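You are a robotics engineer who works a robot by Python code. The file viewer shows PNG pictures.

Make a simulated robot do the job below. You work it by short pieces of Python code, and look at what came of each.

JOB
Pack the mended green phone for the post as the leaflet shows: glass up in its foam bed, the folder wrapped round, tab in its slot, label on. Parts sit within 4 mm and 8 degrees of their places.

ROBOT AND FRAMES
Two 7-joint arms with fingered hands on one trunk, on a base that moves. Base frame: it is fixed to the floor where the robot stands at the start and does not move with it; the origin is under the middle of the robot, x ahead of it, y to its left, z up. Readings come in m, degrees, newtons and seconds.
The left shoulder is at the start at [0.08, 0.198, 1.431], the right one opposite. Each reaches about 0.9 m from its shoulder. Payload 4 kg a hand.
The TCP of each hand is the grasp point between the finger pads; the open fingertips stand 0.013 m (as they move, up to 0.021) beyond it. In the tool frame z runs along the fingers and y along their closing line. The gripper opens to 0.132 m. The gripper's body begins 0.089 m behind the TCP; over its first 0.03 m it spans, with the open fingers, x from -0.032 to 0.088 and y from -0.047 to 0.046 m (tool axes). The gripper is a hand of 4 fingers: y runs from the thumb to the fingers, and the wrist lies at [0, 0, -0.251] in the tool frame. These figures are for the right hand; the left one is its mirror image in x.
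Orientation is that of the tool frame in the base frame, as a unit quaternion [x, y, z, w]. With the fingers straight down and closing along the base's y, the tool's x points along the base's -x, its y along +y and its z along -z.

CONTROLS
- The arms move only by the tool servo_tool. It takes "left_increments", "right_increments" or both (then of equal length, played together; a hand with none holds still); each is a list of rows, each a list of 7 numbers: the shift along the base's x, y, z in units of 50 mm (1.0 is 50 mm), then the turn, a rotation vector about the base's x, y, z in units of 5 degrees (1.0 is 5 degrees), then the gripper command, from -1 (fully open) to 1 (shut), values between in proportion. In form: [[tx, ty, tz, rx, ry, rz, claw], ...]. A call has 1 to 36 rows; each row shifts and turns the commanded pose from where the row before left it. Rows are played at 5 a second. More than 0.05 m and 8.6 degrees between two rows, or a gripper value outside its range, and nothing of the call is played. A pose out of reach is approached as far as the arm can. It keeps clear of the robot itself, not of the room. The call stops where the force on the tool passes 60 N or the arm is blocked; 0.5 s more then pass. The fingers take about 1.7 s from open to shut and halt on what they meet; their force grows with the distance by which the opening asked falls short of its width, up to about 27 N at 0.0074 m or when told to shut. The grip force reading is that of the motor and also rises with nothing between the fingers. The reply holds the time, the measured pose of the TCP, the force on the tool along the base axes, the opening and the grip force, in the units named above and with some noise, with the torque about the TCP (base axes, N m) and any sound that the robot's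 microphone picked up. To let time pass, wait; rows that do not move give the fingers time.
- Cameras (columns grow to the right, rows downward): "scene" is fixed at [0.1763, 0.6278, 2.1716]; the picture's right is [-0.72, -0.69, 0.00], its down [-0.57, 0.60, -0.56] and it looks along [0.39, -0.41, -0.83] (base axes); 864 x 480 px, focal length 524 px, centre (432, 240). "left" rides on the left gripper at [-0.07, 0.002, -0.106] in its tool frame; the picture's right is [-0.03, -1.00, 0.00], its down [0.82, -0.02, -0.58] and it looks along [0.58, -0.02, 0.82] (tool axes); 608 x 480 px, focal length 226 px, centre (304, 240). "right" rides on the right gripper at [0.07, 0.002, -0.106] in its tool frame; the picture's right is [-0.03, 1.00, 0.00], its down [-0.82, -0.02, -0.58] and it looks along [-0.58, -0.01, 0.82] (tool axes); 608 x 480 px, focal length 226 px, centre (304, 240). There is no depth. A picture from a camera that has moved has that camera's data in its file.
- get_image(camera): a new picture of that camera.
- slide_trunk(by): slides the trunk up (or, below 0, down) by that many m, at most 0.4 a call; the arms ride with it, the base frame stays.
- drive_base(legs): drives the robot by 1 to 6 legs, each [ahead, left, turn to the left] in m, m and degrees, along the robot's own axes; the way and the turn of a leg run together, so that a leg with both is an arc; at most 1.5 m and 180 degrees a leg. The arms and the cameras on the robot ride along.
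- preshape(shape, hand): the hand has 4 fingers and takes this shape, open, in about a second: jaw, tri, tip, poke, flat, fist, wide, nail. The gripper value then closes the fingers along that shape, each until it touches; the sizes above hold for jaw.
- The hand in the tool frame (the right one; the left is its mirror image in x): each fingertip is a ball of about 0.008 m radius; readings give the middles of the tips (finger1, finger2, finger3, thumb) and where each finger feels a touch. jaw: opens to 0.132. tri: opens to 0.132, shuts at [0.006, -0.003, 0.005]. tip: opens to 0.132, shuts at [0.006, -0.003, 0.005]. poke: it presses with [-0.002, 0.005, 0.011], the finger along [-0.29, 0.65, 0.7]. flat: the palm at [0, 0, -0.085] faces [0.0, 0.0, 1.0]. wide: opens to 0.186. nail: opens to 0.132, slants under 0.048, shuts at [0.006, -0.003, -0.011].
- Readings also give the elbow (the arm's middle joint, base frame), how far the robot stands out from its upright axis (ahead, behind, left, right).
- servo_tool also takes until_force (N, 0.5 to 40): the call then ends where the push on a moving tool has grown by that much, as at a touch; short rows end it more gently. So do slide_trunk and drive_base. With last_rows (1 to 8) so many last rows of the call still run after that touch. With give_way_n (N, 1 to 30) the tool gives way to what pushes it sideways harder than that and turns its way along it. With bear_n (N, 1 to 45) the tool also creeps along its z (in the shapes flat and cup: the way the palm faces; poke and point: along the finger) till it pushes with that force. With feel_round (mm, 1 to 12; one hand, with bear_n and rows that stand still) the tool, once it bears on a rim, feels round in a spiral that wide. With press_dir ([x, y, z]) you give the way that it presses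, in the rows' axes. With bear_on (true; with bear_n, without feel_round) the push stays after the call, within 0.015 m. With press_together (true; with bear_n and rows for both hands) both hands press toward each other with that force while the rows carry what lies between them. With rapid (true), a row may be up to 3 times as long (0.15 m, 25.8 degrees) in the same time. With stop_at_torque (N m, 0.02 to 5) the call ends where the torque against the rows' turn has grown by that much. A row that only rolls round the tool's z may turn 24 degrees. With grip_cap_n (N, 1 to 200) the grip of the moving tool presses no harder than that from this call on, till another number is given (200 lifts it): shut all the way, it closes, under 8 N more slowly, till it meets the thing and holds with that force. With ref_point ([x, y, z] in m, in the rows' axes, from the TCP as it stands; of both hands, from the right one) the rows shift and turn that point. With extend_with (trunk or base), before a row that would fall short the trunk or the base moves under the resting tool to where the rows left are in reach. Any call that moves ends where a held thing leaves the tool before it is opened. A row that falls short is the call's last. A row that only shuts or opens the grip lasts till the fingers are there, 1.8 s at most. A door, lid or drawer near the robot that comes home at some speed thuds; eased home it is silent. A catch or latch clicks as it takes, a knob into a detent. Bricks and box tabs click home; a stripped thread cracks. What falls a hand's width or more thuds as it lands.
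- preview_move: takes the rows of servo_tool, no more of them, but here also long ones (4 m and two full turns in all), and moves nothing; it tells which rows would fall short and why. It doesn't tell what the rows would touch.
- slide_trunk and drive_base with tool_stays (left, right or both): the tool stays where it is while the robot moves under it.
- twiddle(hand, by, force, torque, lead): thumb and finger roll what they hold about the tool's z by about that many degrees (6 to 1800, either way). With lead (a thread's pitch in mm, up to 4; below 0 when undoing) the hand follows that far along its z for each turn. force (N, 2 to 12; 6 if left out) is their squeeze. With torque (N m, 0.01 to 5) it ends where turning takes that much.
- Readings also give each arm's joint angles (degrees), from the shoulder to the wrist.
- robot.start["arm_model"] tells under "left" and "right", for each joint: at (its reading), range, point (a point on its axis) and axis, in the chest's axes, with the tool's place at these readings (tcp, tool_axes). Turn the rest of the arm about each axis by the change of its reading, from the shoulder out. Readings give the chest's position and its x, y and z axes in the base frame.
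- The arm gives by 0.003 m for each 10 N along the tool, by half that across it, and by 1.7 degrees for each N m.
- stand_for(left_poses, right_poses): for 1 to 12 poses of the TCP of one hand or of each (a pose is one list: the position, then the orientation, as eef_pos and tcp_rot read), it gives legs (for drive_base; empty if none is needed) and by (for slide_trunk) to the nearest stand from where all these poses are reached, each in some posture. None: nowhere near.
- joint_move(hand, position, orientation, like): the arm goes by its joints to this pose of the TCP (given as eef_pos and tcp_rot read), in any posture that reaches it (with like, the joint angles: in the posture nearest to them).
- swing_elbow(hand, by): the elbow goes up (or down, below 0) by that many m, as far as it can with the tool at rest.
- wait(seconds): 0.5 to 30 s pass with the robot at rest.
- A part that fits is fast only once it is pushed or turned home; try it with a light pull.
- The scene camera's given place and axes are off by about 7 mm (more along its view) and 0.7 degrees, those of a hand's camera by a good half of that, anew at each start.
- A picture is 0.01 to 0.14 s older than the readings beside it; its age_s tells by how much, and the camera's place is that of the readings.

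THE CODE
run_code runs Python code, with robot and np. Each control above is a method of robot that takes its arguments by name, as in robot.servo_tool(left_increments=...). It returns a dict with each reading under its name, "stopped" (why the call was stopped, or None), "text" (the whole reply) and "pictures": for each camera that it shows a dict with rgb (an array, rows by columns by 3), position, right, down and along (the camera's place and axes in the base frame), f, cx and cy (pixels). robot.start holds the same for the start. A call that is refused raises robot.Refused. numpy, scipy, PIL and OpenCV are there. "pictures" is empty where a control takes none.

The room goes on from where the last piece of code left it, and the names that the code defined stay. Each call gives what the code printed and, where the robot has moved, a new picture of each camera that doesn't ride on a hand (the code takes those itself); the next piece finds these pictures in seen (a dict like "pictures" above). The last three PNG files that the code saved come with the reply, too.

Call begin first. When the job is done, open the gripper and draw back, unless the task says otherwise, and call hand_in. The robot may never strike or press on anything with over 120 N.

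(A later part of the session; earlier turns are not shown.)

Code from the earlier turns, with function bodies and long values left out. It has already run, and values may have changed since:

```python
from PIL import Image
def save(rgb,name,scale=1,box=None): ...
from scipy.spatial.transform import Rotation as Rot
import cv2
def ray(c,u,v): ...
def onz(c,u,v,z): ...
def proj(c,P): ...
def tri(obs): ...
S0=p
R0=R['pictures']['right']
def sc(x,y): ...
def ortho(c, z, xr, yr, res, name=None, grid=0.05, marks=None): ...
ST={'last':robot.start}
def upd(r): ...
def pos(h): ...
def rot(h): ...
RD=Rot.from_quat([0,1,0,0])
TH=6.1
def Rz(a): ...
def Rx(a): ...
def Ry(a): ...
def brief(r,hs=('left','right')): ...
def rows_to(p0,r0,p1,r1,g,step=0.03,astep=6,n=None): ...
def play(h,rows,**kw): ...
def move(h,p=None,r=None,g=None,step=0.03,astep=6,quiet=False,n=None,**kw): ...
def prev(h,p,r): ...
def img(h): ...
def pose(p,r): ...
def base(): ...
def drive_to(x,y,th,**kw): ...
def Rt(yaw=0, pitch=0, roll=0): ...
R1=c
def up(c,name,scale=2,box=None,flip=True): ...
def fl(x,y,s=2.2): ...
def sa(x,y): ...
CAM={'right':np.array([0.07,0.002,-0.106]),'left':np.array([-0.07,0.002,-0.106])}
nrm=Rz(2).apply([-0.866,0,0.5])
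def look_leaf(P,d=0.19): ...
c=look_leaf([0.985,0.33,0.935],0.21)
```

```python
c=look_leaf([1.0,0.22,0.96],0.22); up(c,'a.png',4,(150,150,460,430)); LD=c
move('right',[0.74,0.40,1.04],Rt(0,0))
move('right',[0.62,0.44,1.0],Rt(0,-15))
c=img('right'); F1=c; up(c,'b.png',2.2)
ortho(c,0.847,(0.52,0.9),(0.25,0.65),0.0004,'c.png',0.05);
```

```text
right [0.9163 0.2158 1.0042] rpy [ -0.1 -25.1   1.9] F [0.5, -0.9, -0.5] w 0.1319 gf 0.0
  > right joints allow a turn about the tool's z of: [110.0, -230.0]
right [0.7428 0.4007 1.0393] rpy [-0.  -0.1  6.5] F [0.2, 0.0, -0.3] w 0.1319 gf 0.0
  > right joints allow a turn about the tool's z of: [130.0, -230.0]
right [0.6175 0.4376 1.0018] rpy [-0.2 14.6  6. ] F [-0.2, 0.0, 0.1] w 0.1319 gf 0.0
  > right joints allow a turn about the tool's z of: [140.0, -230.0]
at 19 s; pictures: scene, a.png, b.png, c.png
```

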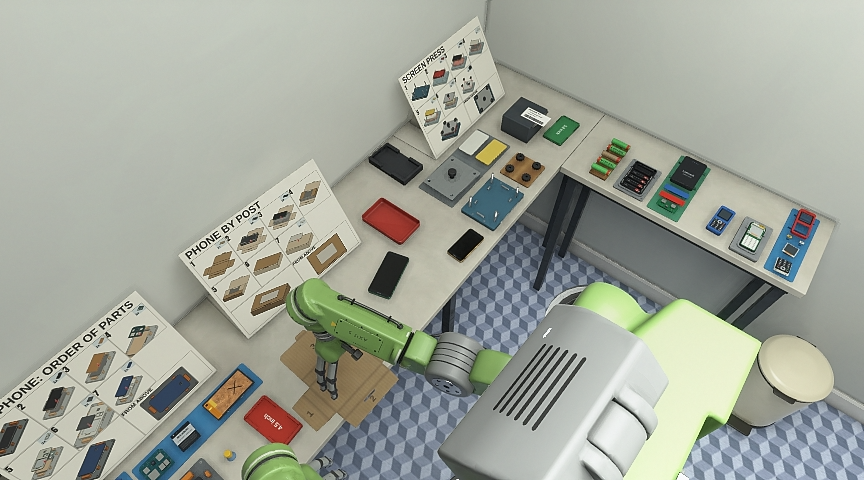

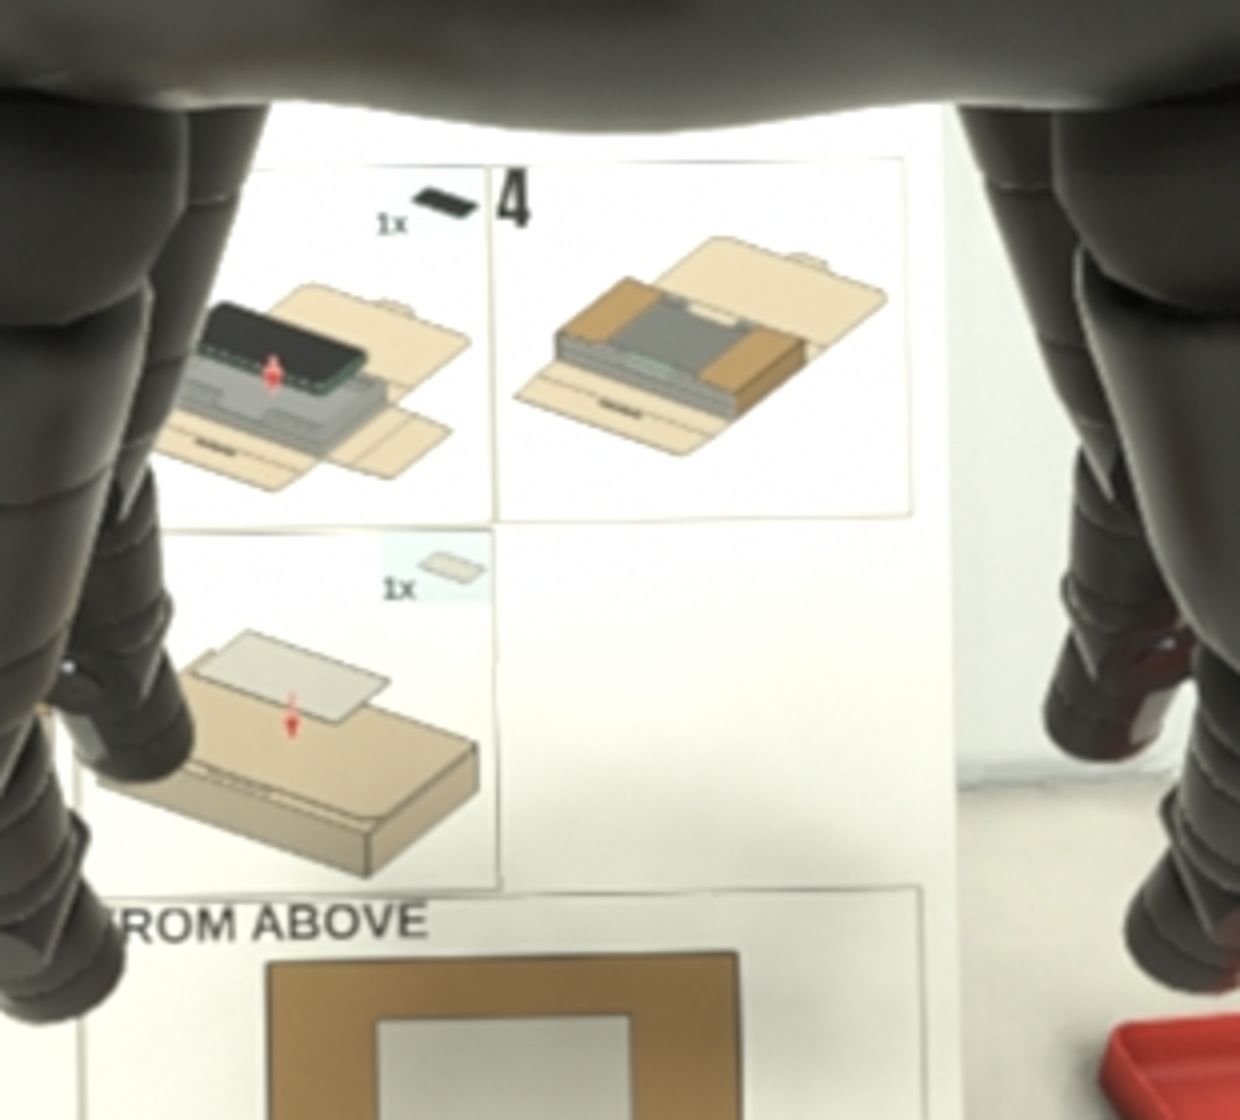

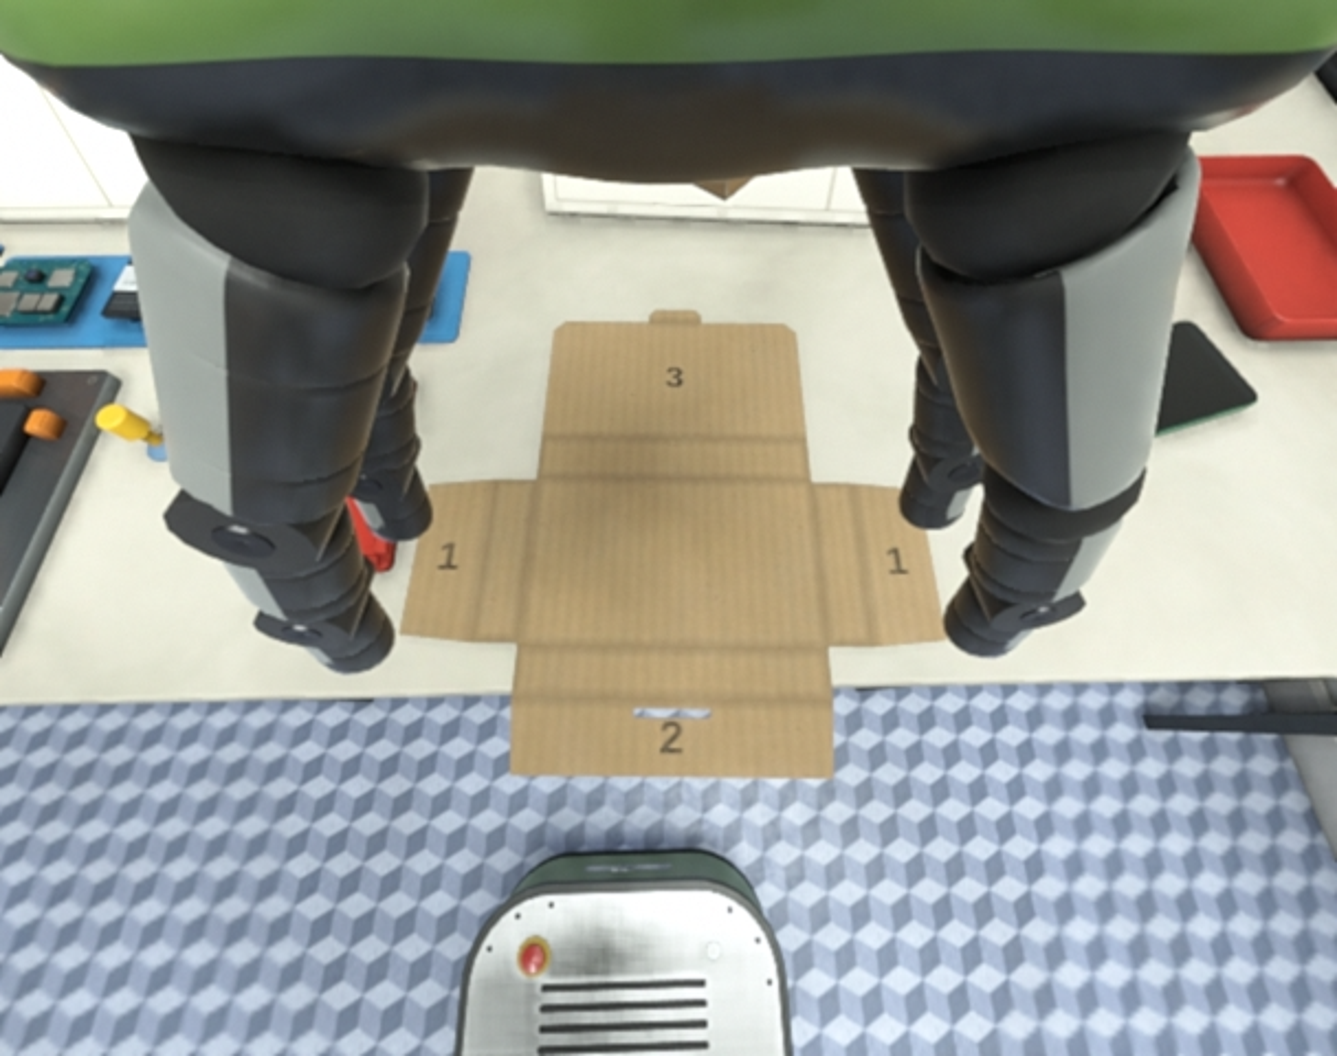

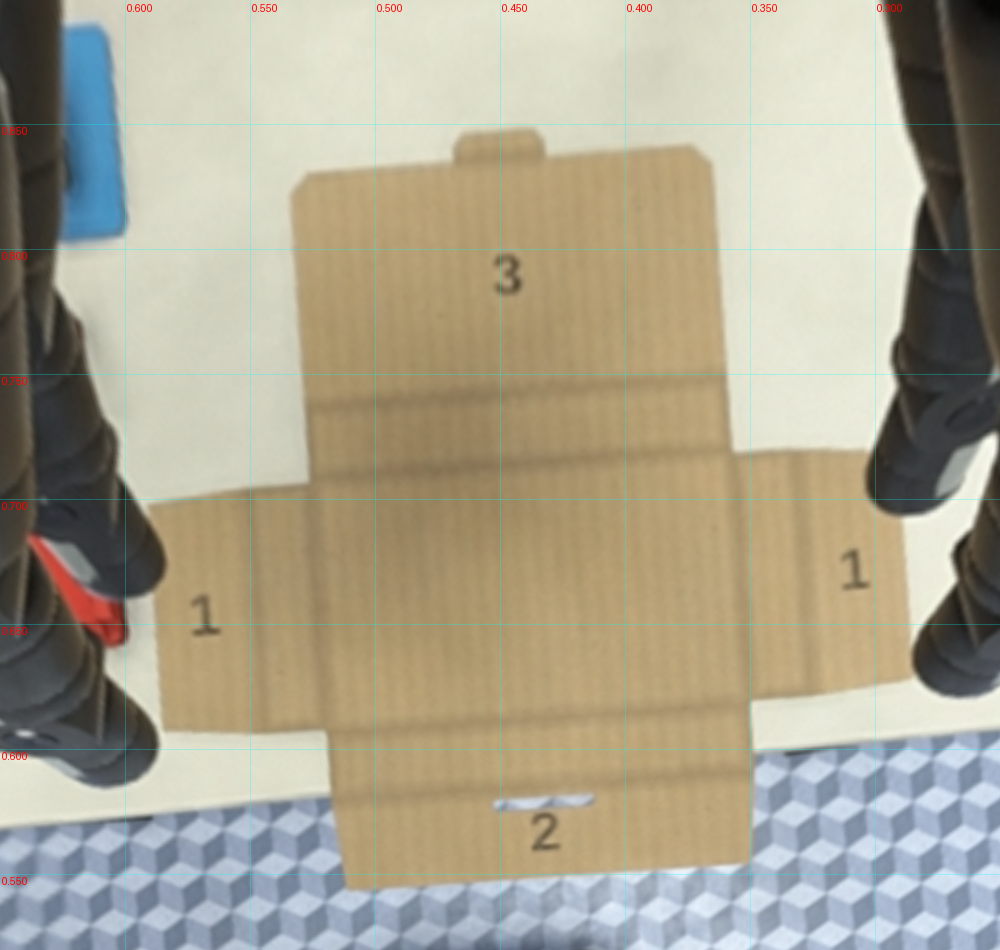

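```python
def shot(h):
    c=dict(img(h)); c['tp']=pos(h); c['tr']=rot(h); c['h']=h; return c
move('right',[0.60,0.44,0.92],Rt(0,10))
F2=shot('right'); up(F2,'a.png',2.2)
move('right',[0.74,0.44,0.92],Rt(0,0))
F3=shot('right'); up(F3,'b.png',2.2)
move('right',[0.70,0.34,0.93],Rt(70,0))
F4=shot('right'); up(F4,'c.png',2.2)
print(F4['position'],F4['tp']+F4['tr'].apply(CAM['right']), F4['tr'].inv().apply(F4['position']-F4['tp']))
```

```text
right [0.5987 0.4407 0.92  ] rpy [-0.  -9.7  5.6] F [-0.1, 1.0, -0.4] w 0.1319 gf 0.0
  > right joints allow a turn about the tool's z of: [100.0, -250.0]
right [0.7425 0.4389 0.9176] rpy [-0.1  0.1  6.3] F [0.0, 0.2, -0.3] w 0.1319 gf 0.1
  > right joints allow a turn about the tool's z of: [100.0, -240.0]
right [0.6991 0.3421 0.9303] rpy [ 0.4 -0.4 76.2] F [-0.6, 0.2, -0.5] w 0.1319 gf 0.1
  > right joints allow a turn about the tool's z of: [190.0, -160.0]
[0.6818 0.2738 1.038 ] [0.6809 0.2736 1.0358] [ 0.0696  0.0012 -0.1082]
at 25 s; pictures: scene, a.png, b.png, c.png
```

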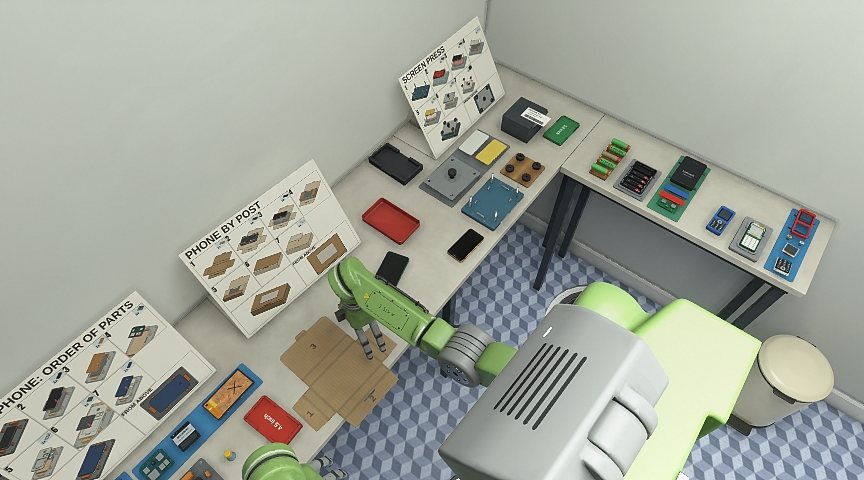

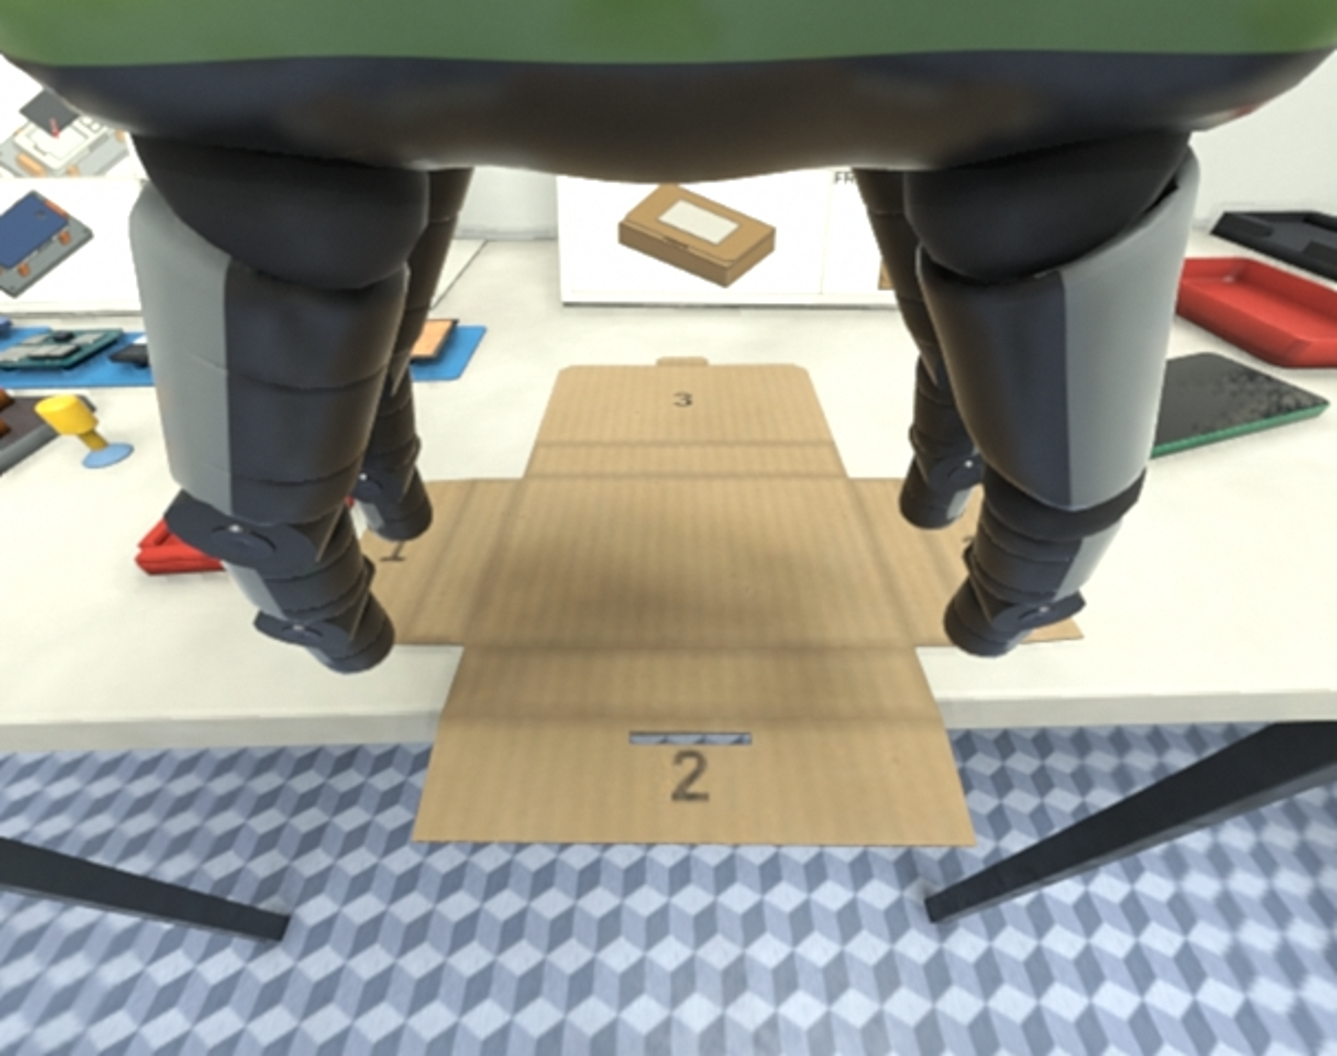

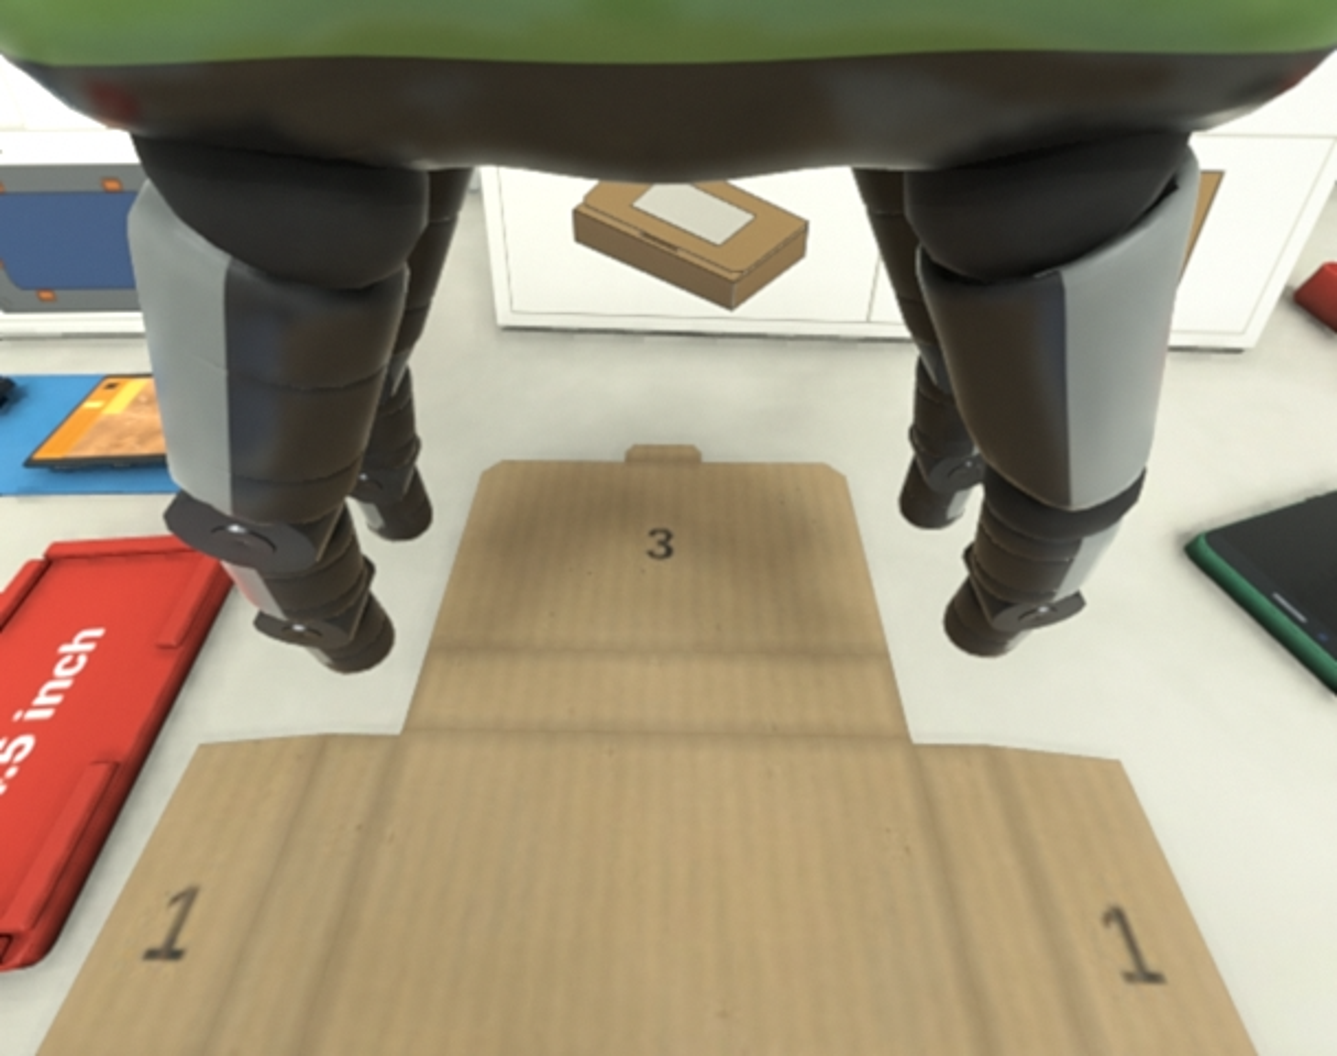

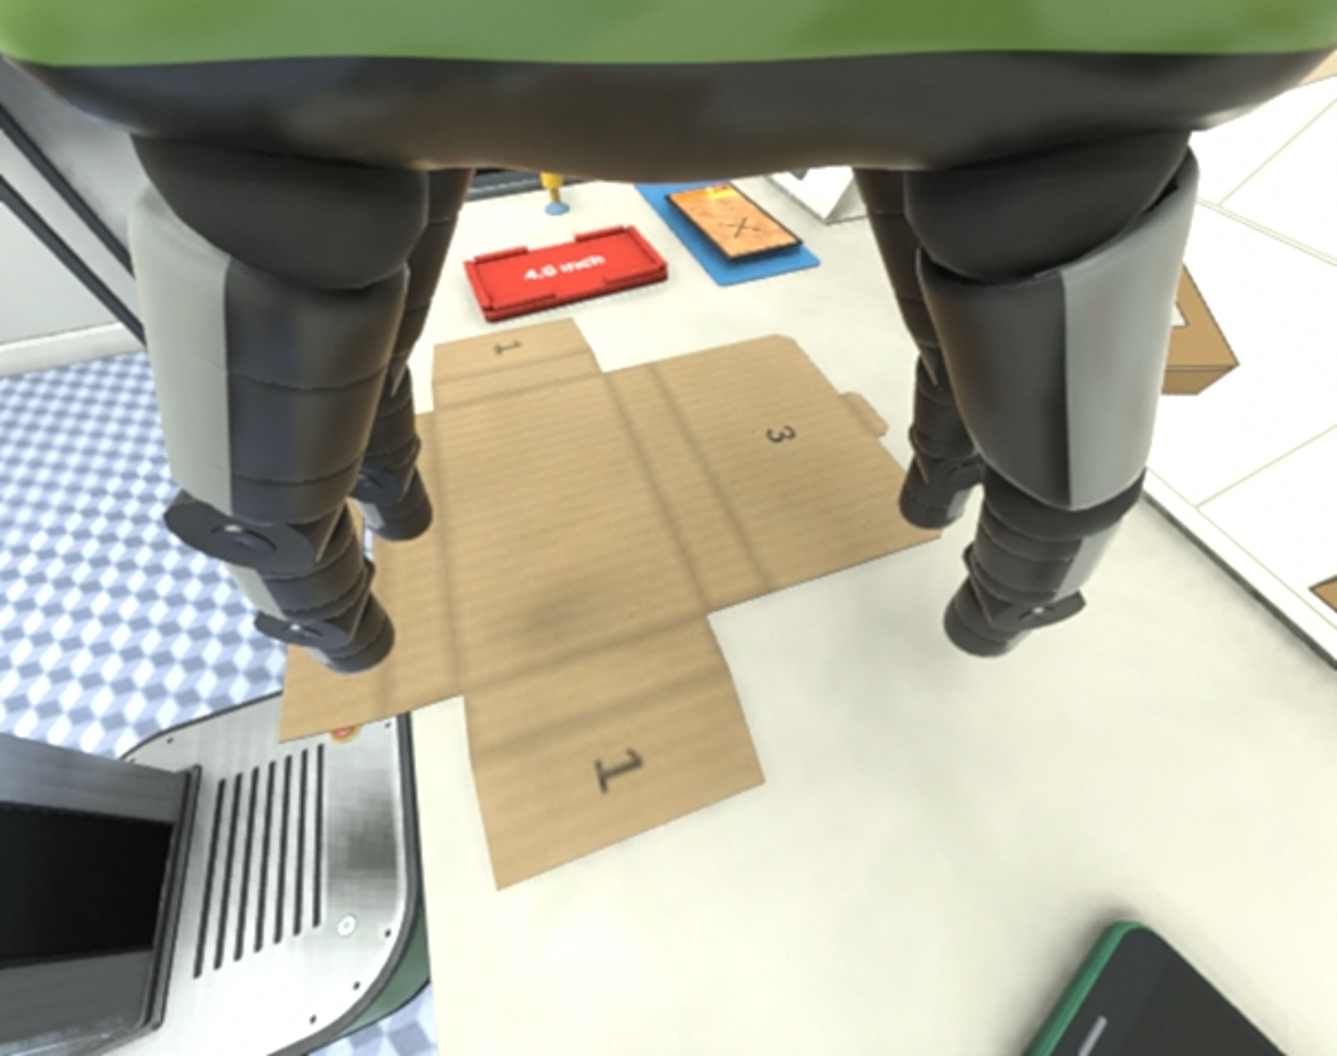

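```python
from scipy.optimize import least_squares
def subpix(c,u,v,w=3):
    g=cv2.cvtColor(np.asarray(c['rgb']).astype(np.uint8),cv2.COLOR_RGB2BGR)[:,:,0].astype(np.float32)
    pt=np.array([[[u-0.5,v-0.5]]],np.float32)
    cv2.cornerSubPix(g,pt,(w,w),(-1,-1),(3,40,0.01))
    q=pt[0,0]+0.5
    return q if np.hypot(q[0]-u,q[1]-v)<1.5 else np.array([u,v])
raw={
'F1':dict(LF=(535,480),RF=(811,484),LN=(517,643),RN=(828,646),FL=(510,773),FR=(833,778),lN=(401,633),n3=(675,377),n1l=(448,556),n1r=(898,561),n2=(671,738)),
'F2':dict(LF=(523,478),RF=(848,478),LN=(464,645),RN=(916,646),FL=(413,839),FR=(976,846),rN=(1083,637),n3=(683,399),n2=(690,777)),
'F3':dict(LF=(402,734),RF=(912,742),lF=(199,744),rF=(1119,760),n3=(660,544)),
'F4':dict(RF=(707,612),RN=(464,695),LF=(606,372),LN=(433,411),rN=(498,889),rF=(764,781),lN=(434,345),lF=(572,318),FR=(279,742),n3=(780,434)),
'R1':dict(LF=(260,998),RF=(646,1006),lF=(104,1008),rF=(801,1023),n3=(501,817))}
V=dict(F1=F1,F2=F2,F3=F3,F4=F4,R1=R1)
OB=[]
for k,d in raw.items():
    for n,(x,y) in d.items():
        if n in('n1l','n1r','n2'): continue
        u,v=608-x*608/1337,480-y/2.2
        if not n.startswith('n'): u,v=subpix(V[k],u,v)
        OB.append((k,n,u,v))
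def corr(c,x):
    M=np.array([c['right'],c['down'],c['along']]).T
    M2=M@Rot.from_rotvec(x[3:6]).as_matrix()
    o=dict(c); o['position']=np.array(c['position'])+M@x[:3]; o['right'],o['down'],o['along']=M2.T
    return o
names=sorted(set(o[1] for o in OB))
P0=np.array([tri([(V[k],u,v) for k,n,u,v in OB if n==m])[0] for m in names])
def res(x):
    P=x[6:].reshape(-1,3); r=[]
    for k,n,u,v in OB: r+=list(proj(corr(V[k],x[:6]),P[names.index(n)])-[u,v])
    return np.r_[r,x[:3]/0.004*0.5,x[3:6]/0.007*0.5]
print('before',np.std(res(np.r_[np.zeros(6),P0.ravel()])))
sol=least_squares(res,np.r_[np.zeros(6),P0.ravel()]); print(np.std(sol.fun),sol.x[:3],np.degrees(sol.x[3:6]))
for n,a,b in zip(names,P0,sol.x[6:].reshape(-1,3)): print(n,a,b)
for i in range(3):
    r=upd(robot.wait(seconds=0.5)); c=img('right'); print(pos('right'),r['right_tcp_rot'],c['position'],c['along'])
```

```text
before 0.8680070288923386
0.2718355513088711 [0.0004 0.0023 0.0026] [-0.0213  0.0438  0.0235]
FL [0.5449 0.5092 0.8534] [0.5482 0.5099 0.8538]
FR [0.5561 0.3501 0.8479] [0.5588 0.3525 0.8506]
LF [0.7061 0.5258 0.85  ] [0.708  0.5257 0.8518]
LN [0.6083 0.5202 0.848 ] [0.6104 0.5197 0.8507]
RF [0.7175 0.3578 0.8512] [0.7192 0.3594 0.8531]
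RN [0.6202 0.3502 0.8483] [0.6221 0.3525 0.8511]
lF [0.6978 0.592  0.8476] [0.6999 0.5901 0.8506]
lN [0.6089 0.5838 0.8483] [0.611  0.582  0.8513]
n3 [0.7873 0.447  0.8513] [0.7883 0.4477 0.8532]
rF [0.7175 0.293  0.8515] [0.7195 0.2954 0.8532]
rN [0.6292 0.2858 0.8492] [0.6306 0.2892 0.8519]
[0.6991 0.3423 0.9304] [-0.617, 0.787, 0.005, 0.0] [0.6817 0.274  1.0382] [ 0.1487  0.5619 -0.8137]
[0.6993 0.3424 0.9304] [-0.617, 0.787, 0.005, 0.0] [0.6818 0.2741 1.0381] [ 0.1488  0.5618 -0.8137]
[0.6992 0.3424 0.9303] [-0.617, 0.787, 0.005, 0.0] [0.6818 0.2741 1.0381] [ 0.1488  0.5618 -0.8137]
at 26 s; pictures: scene
```

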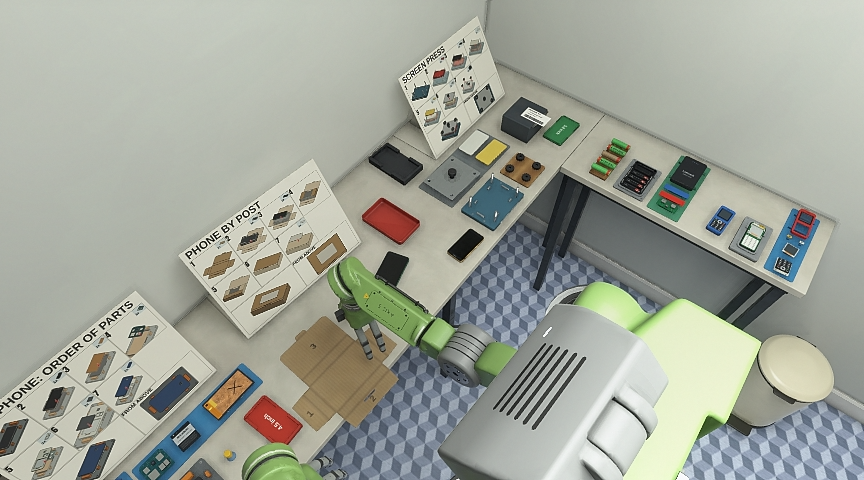

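```python
CX={'right':sol.x[:6].copy(),'left':np.zeros(6)}
def shot(h):
    c=corr(dict(img(h)),CX[h]); c['tp']=pos(h); c['tr']=rot(h); c['h']=h; return c
for u,v in [(509,252),(335,249),(270,258),(830,215)]: print(onz(R0,u/1.5,v/1.5,0))
for u,v in [(446,377),(538,291),(562,257)]: print('s',onz(S0,u,v,0))
for u,v in [(420,0),(420,30),(460,88),(570,88),(645,20)]: print('base',onz(R0,u/1.5,v/1.5,0.25))
print(robot.stand_for(right_poses=[pose([1.11,-0.16,0.865],Rt(0,0)),pose([1.08,-0.16,0.95],Rt(0,0))])['text'])
print(robot.stand_for(right_poses=[pose([1.11,-0.16,0.865],Rt(0,10)),pose([1.08,-0.16,0.95],Rt(0,10))])['text'])
ortho(S0,0.85,(0.55,1.25),(-0.8,0.3),0.0008,'a.png',0.05);
```

```text
[0.6623 0.0171 0.    ]
[ 0.6362 -0.5884  0.    ]
[ 0.6617 -0.8252  0.    ]
[0.5679 1.0644 0.    ]
s [0.6668 0.0298 0.    ]
s [ 0.6371 -0.5734  0.    ]
s [ 0.6674 -0.8063  0.    ]
base [ 0.0913 -0.2229  0.25  ]
base [ 0.1332 -0.2266  0.25  ]
base [ 0.2259 -0.1483  0.25  ]
base [0.2321 0.0888 0.25  ]
base [0.1304 0.2193 0.25  ]
legs: [[0.45, -0.15, 0.0]]
by: -0.3
legs: [[0.45, -0.15, 0.0]]
by: -0.2
at 26 s; pictures: scene, a.png
```

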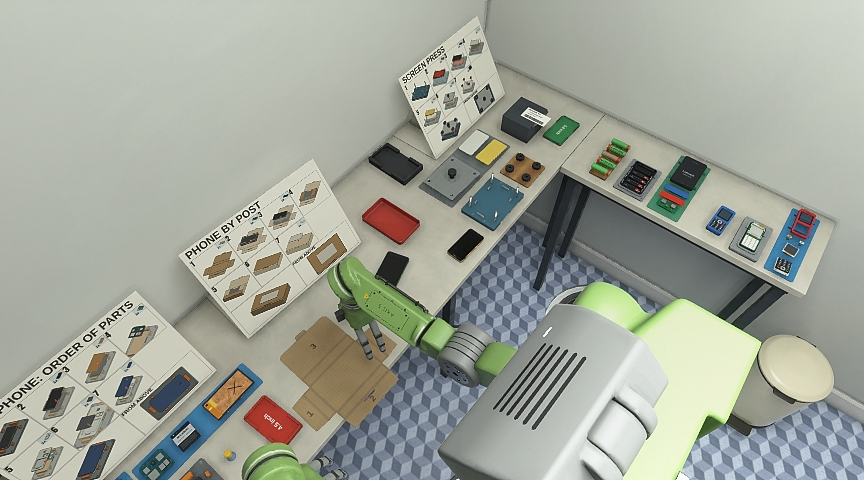

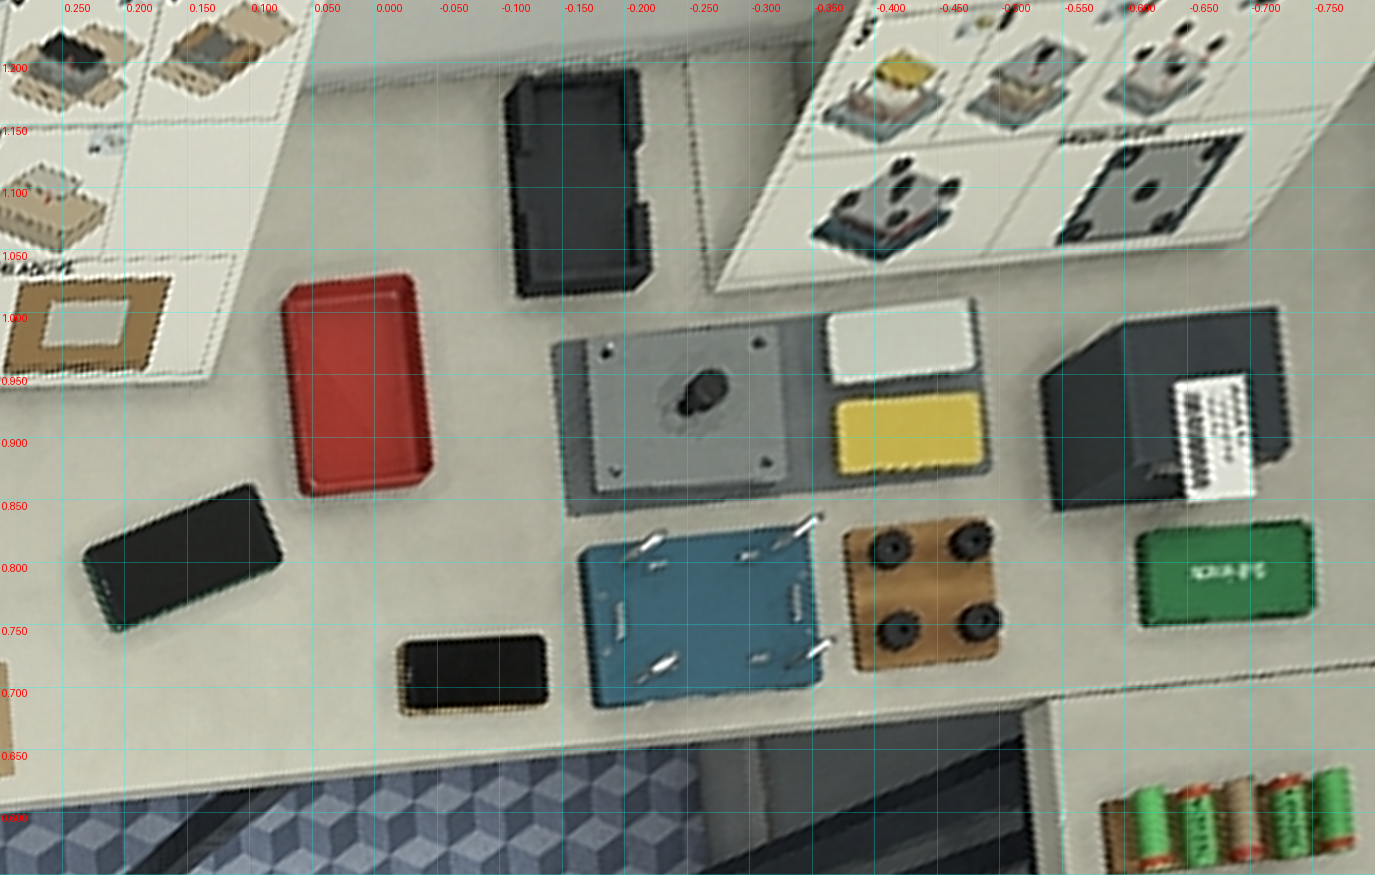

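```python
move('right',[0.60,0.28,1.05],Rt(0,10))
drive_to(0.12,0.0,TH)
drive_to(0.33,0.0,TH)
move('right',[1.0,-0.16,0.99],Rt(0,10))
A1=shot('right'); up(A1,'a.png',2.2)
print(ST['last']['text'])
```

```text
right [0.6007 0.28   1.0495] rpy [-0.4 -9.9  6.1] F [1.1, 0.8, -0.4] w 0.1319 gf 0.0
  > right joints allow a turn about the tool's z of: [160.0, -210.0]
base [0.1168, 0.0014, 5.6] None
base [0.3311, 0.0029, 6.3] None
right [ 1.0015 -0.1597  0.9926] rpy [ -0.1 -10.    5.9] F [0.5, 0.3, -0.3] w 0.1319 gf 0.0
  > right joints allow a turn about the tool's z of: [120.0, -220.0]
t: 37.6
left_eef_pos: [0.653, 0.2326, 1.0918]
left_tcp_rot: [-0.054, 0.999, 0.0, 0.002]
left_force: [-1.1, -0.4, -0.5]
left_moment: [0.04, 0.0, -0.01]
left_grip_width: 0.1319
left_grip_force: 0.0
left_shape: jaw
left_fingertips: [[-0.0182, 0.0739, 0.0048], [0.0175, 0.074, 0.0043], [0.0185, -0.0737, 0.0054], [-0.0187, -0.0738, 0.004]]
left_joint angles: [-1.1, -60.6, 93.9, 85.1, 105.4, 164.4, -163.5]
left_elbow: [0.3635, 0.2082, 1.2303]
right_eef_pos: [1.0015, -0.1597, 0.9926]
right_tcp_rot: [-0.051, 0.995, 0.004, 0.087]
right_force: [0.5, 0.3, -0.3]
right_moment: [-0.03, 0.02, -0.02]
right_grip_width: 0.1319
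right_grip_force: 0.0
right_shape: jaw
right_fingertips: [[0.0176, 0.0738, 0.0052], [-0.0183, 0.0742, 0.0051], [-0.0183, -0.0744, 0.0056], [0.0175, -0.0737, 0.0049]]
right_joint angles: [4.2, 22.6, 29.0, 52.5, 142.3, 115.4, 47.8]
right_elbow: [0.6486, -0.1729, 1.2023]
right joints allow a turn about the tool's z of: [120.0, -220.0]
trunk travel left (down, up): [-0.843, -0.003]
robot x, y, heading: [0.3312, 0.0029, 6.3]
stands out: [0.677, 0.275, 0.275, 0.319]
chest position: [0.334, 0.0053, 1.433]
chest axes: [[0.9942, 0.1079, -0.0021], [-0.1079, 0.9942, 0.0001], [0.0021, 0.0001, 1.0]]
at 38 s; pictures: scene, a.png
```

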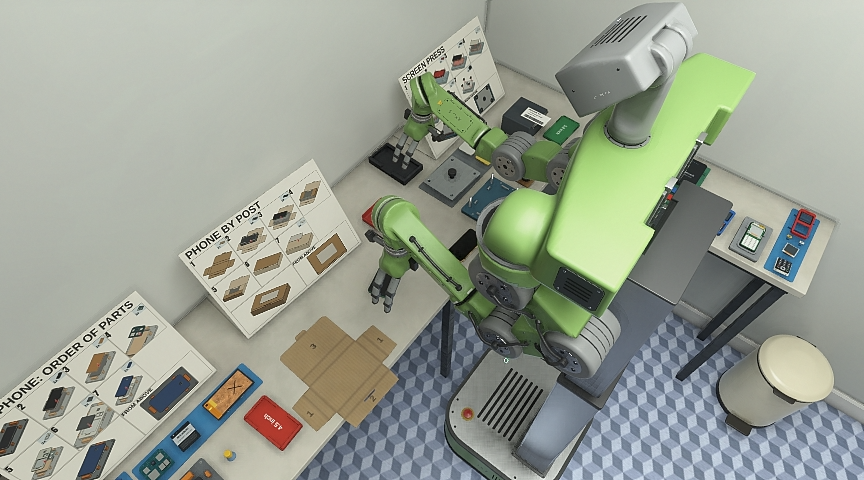

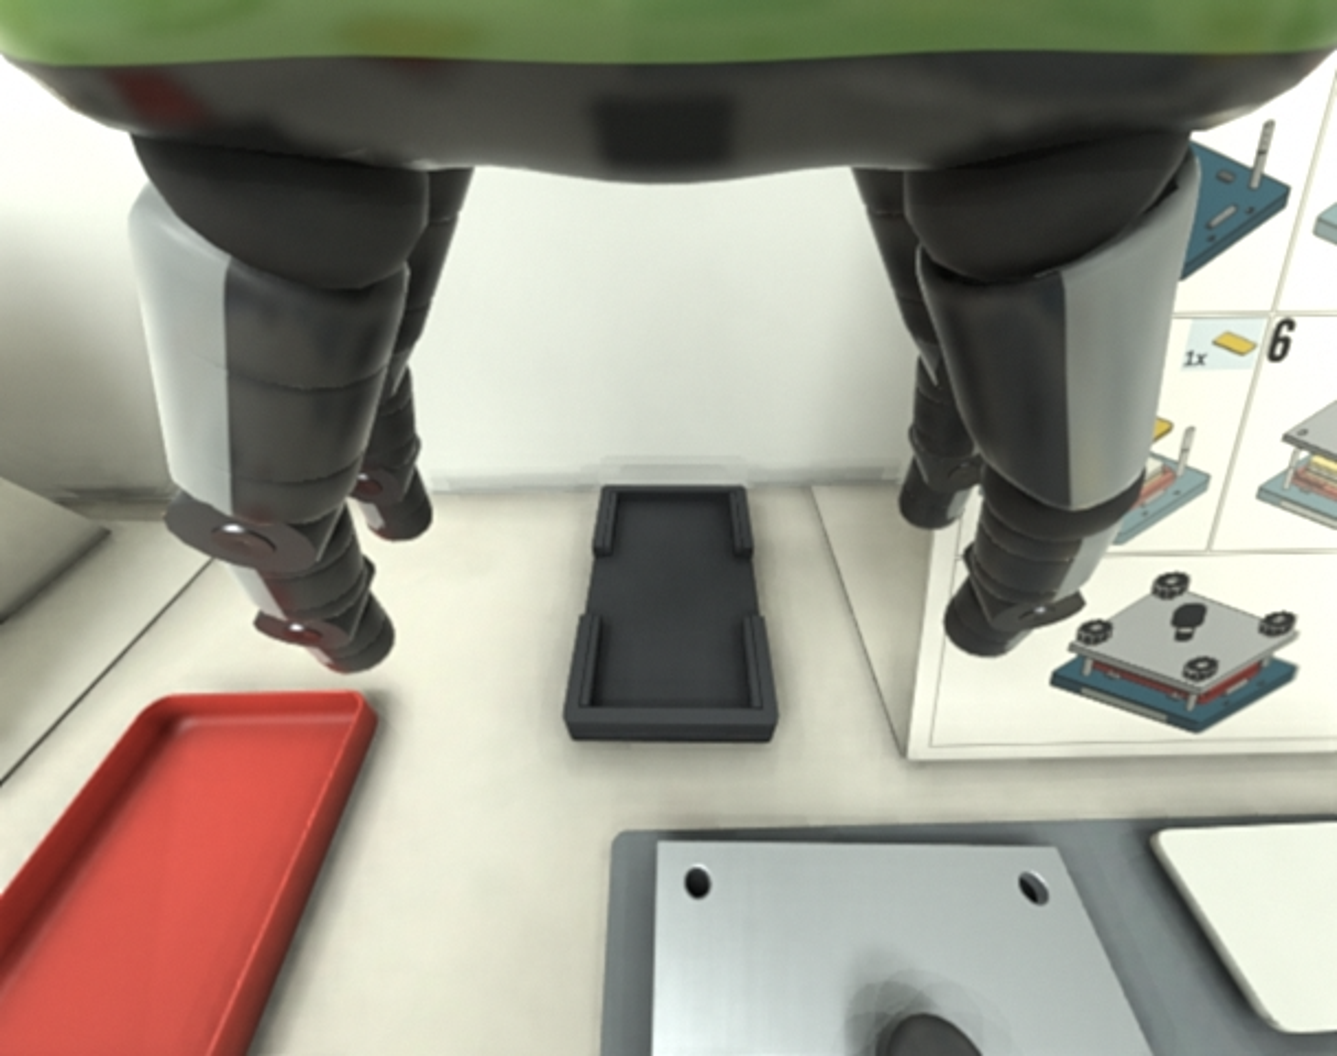

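```python
move('right',[0.99,-0.155,1.05],Rt(0,10))
r=upd(robot.slide_trunk(by=-0.08)); brief(r)
def gw(w): return float(np.clip(1-2*w/0.132,-1,1))
move('right',[1.05,-0.155,0.92],Rt(0,6),g=gw(0.118))
upd(robot.wait(seconds=0.5))
A2=shot('right'); up(A2,'a.png',2.2)
ortho(A2,0.872,(0.98,1.22),(-0.27,-0.03),0.00025,'b.png',0.02);
ortho(A1,0.872,(0.98,1.22),(-0.27,-0.03),0.00025,'c.png',0.02);
```

```text
right [ 0.9888 -0.157   1.0484] rpy [ 0.  -9.8  6.3] F [-0.5, -0.6, -0.1] w 0.1319 gf 0.0
  > right joints allow a turn about the tool's z of: [130.0, -220.0]
left [0.6528 0.2327 1.013 ] rpy [-0.  -0.1  6.2] F [0.4, -0.6, -0.8] w 0.1319 gf 0.1
right [ 0.9872 -0.1539  0.9688] rpy [ 0.  -9.9  6.3] F [0.1, 0.4, 0.4] w 0.1319 gf 0.1
right [ 1.0492 -0.1572  0.9197] rpy [ 0.  -6.2  6.1] F [0.6, -0.2, 0.7] w 0.1126 gf 0.1
  > right joints allow a turn about the tool's z of: [120.0, -230.0]
at 42 s; pictures: scene, a.png, b.png, c.png
```

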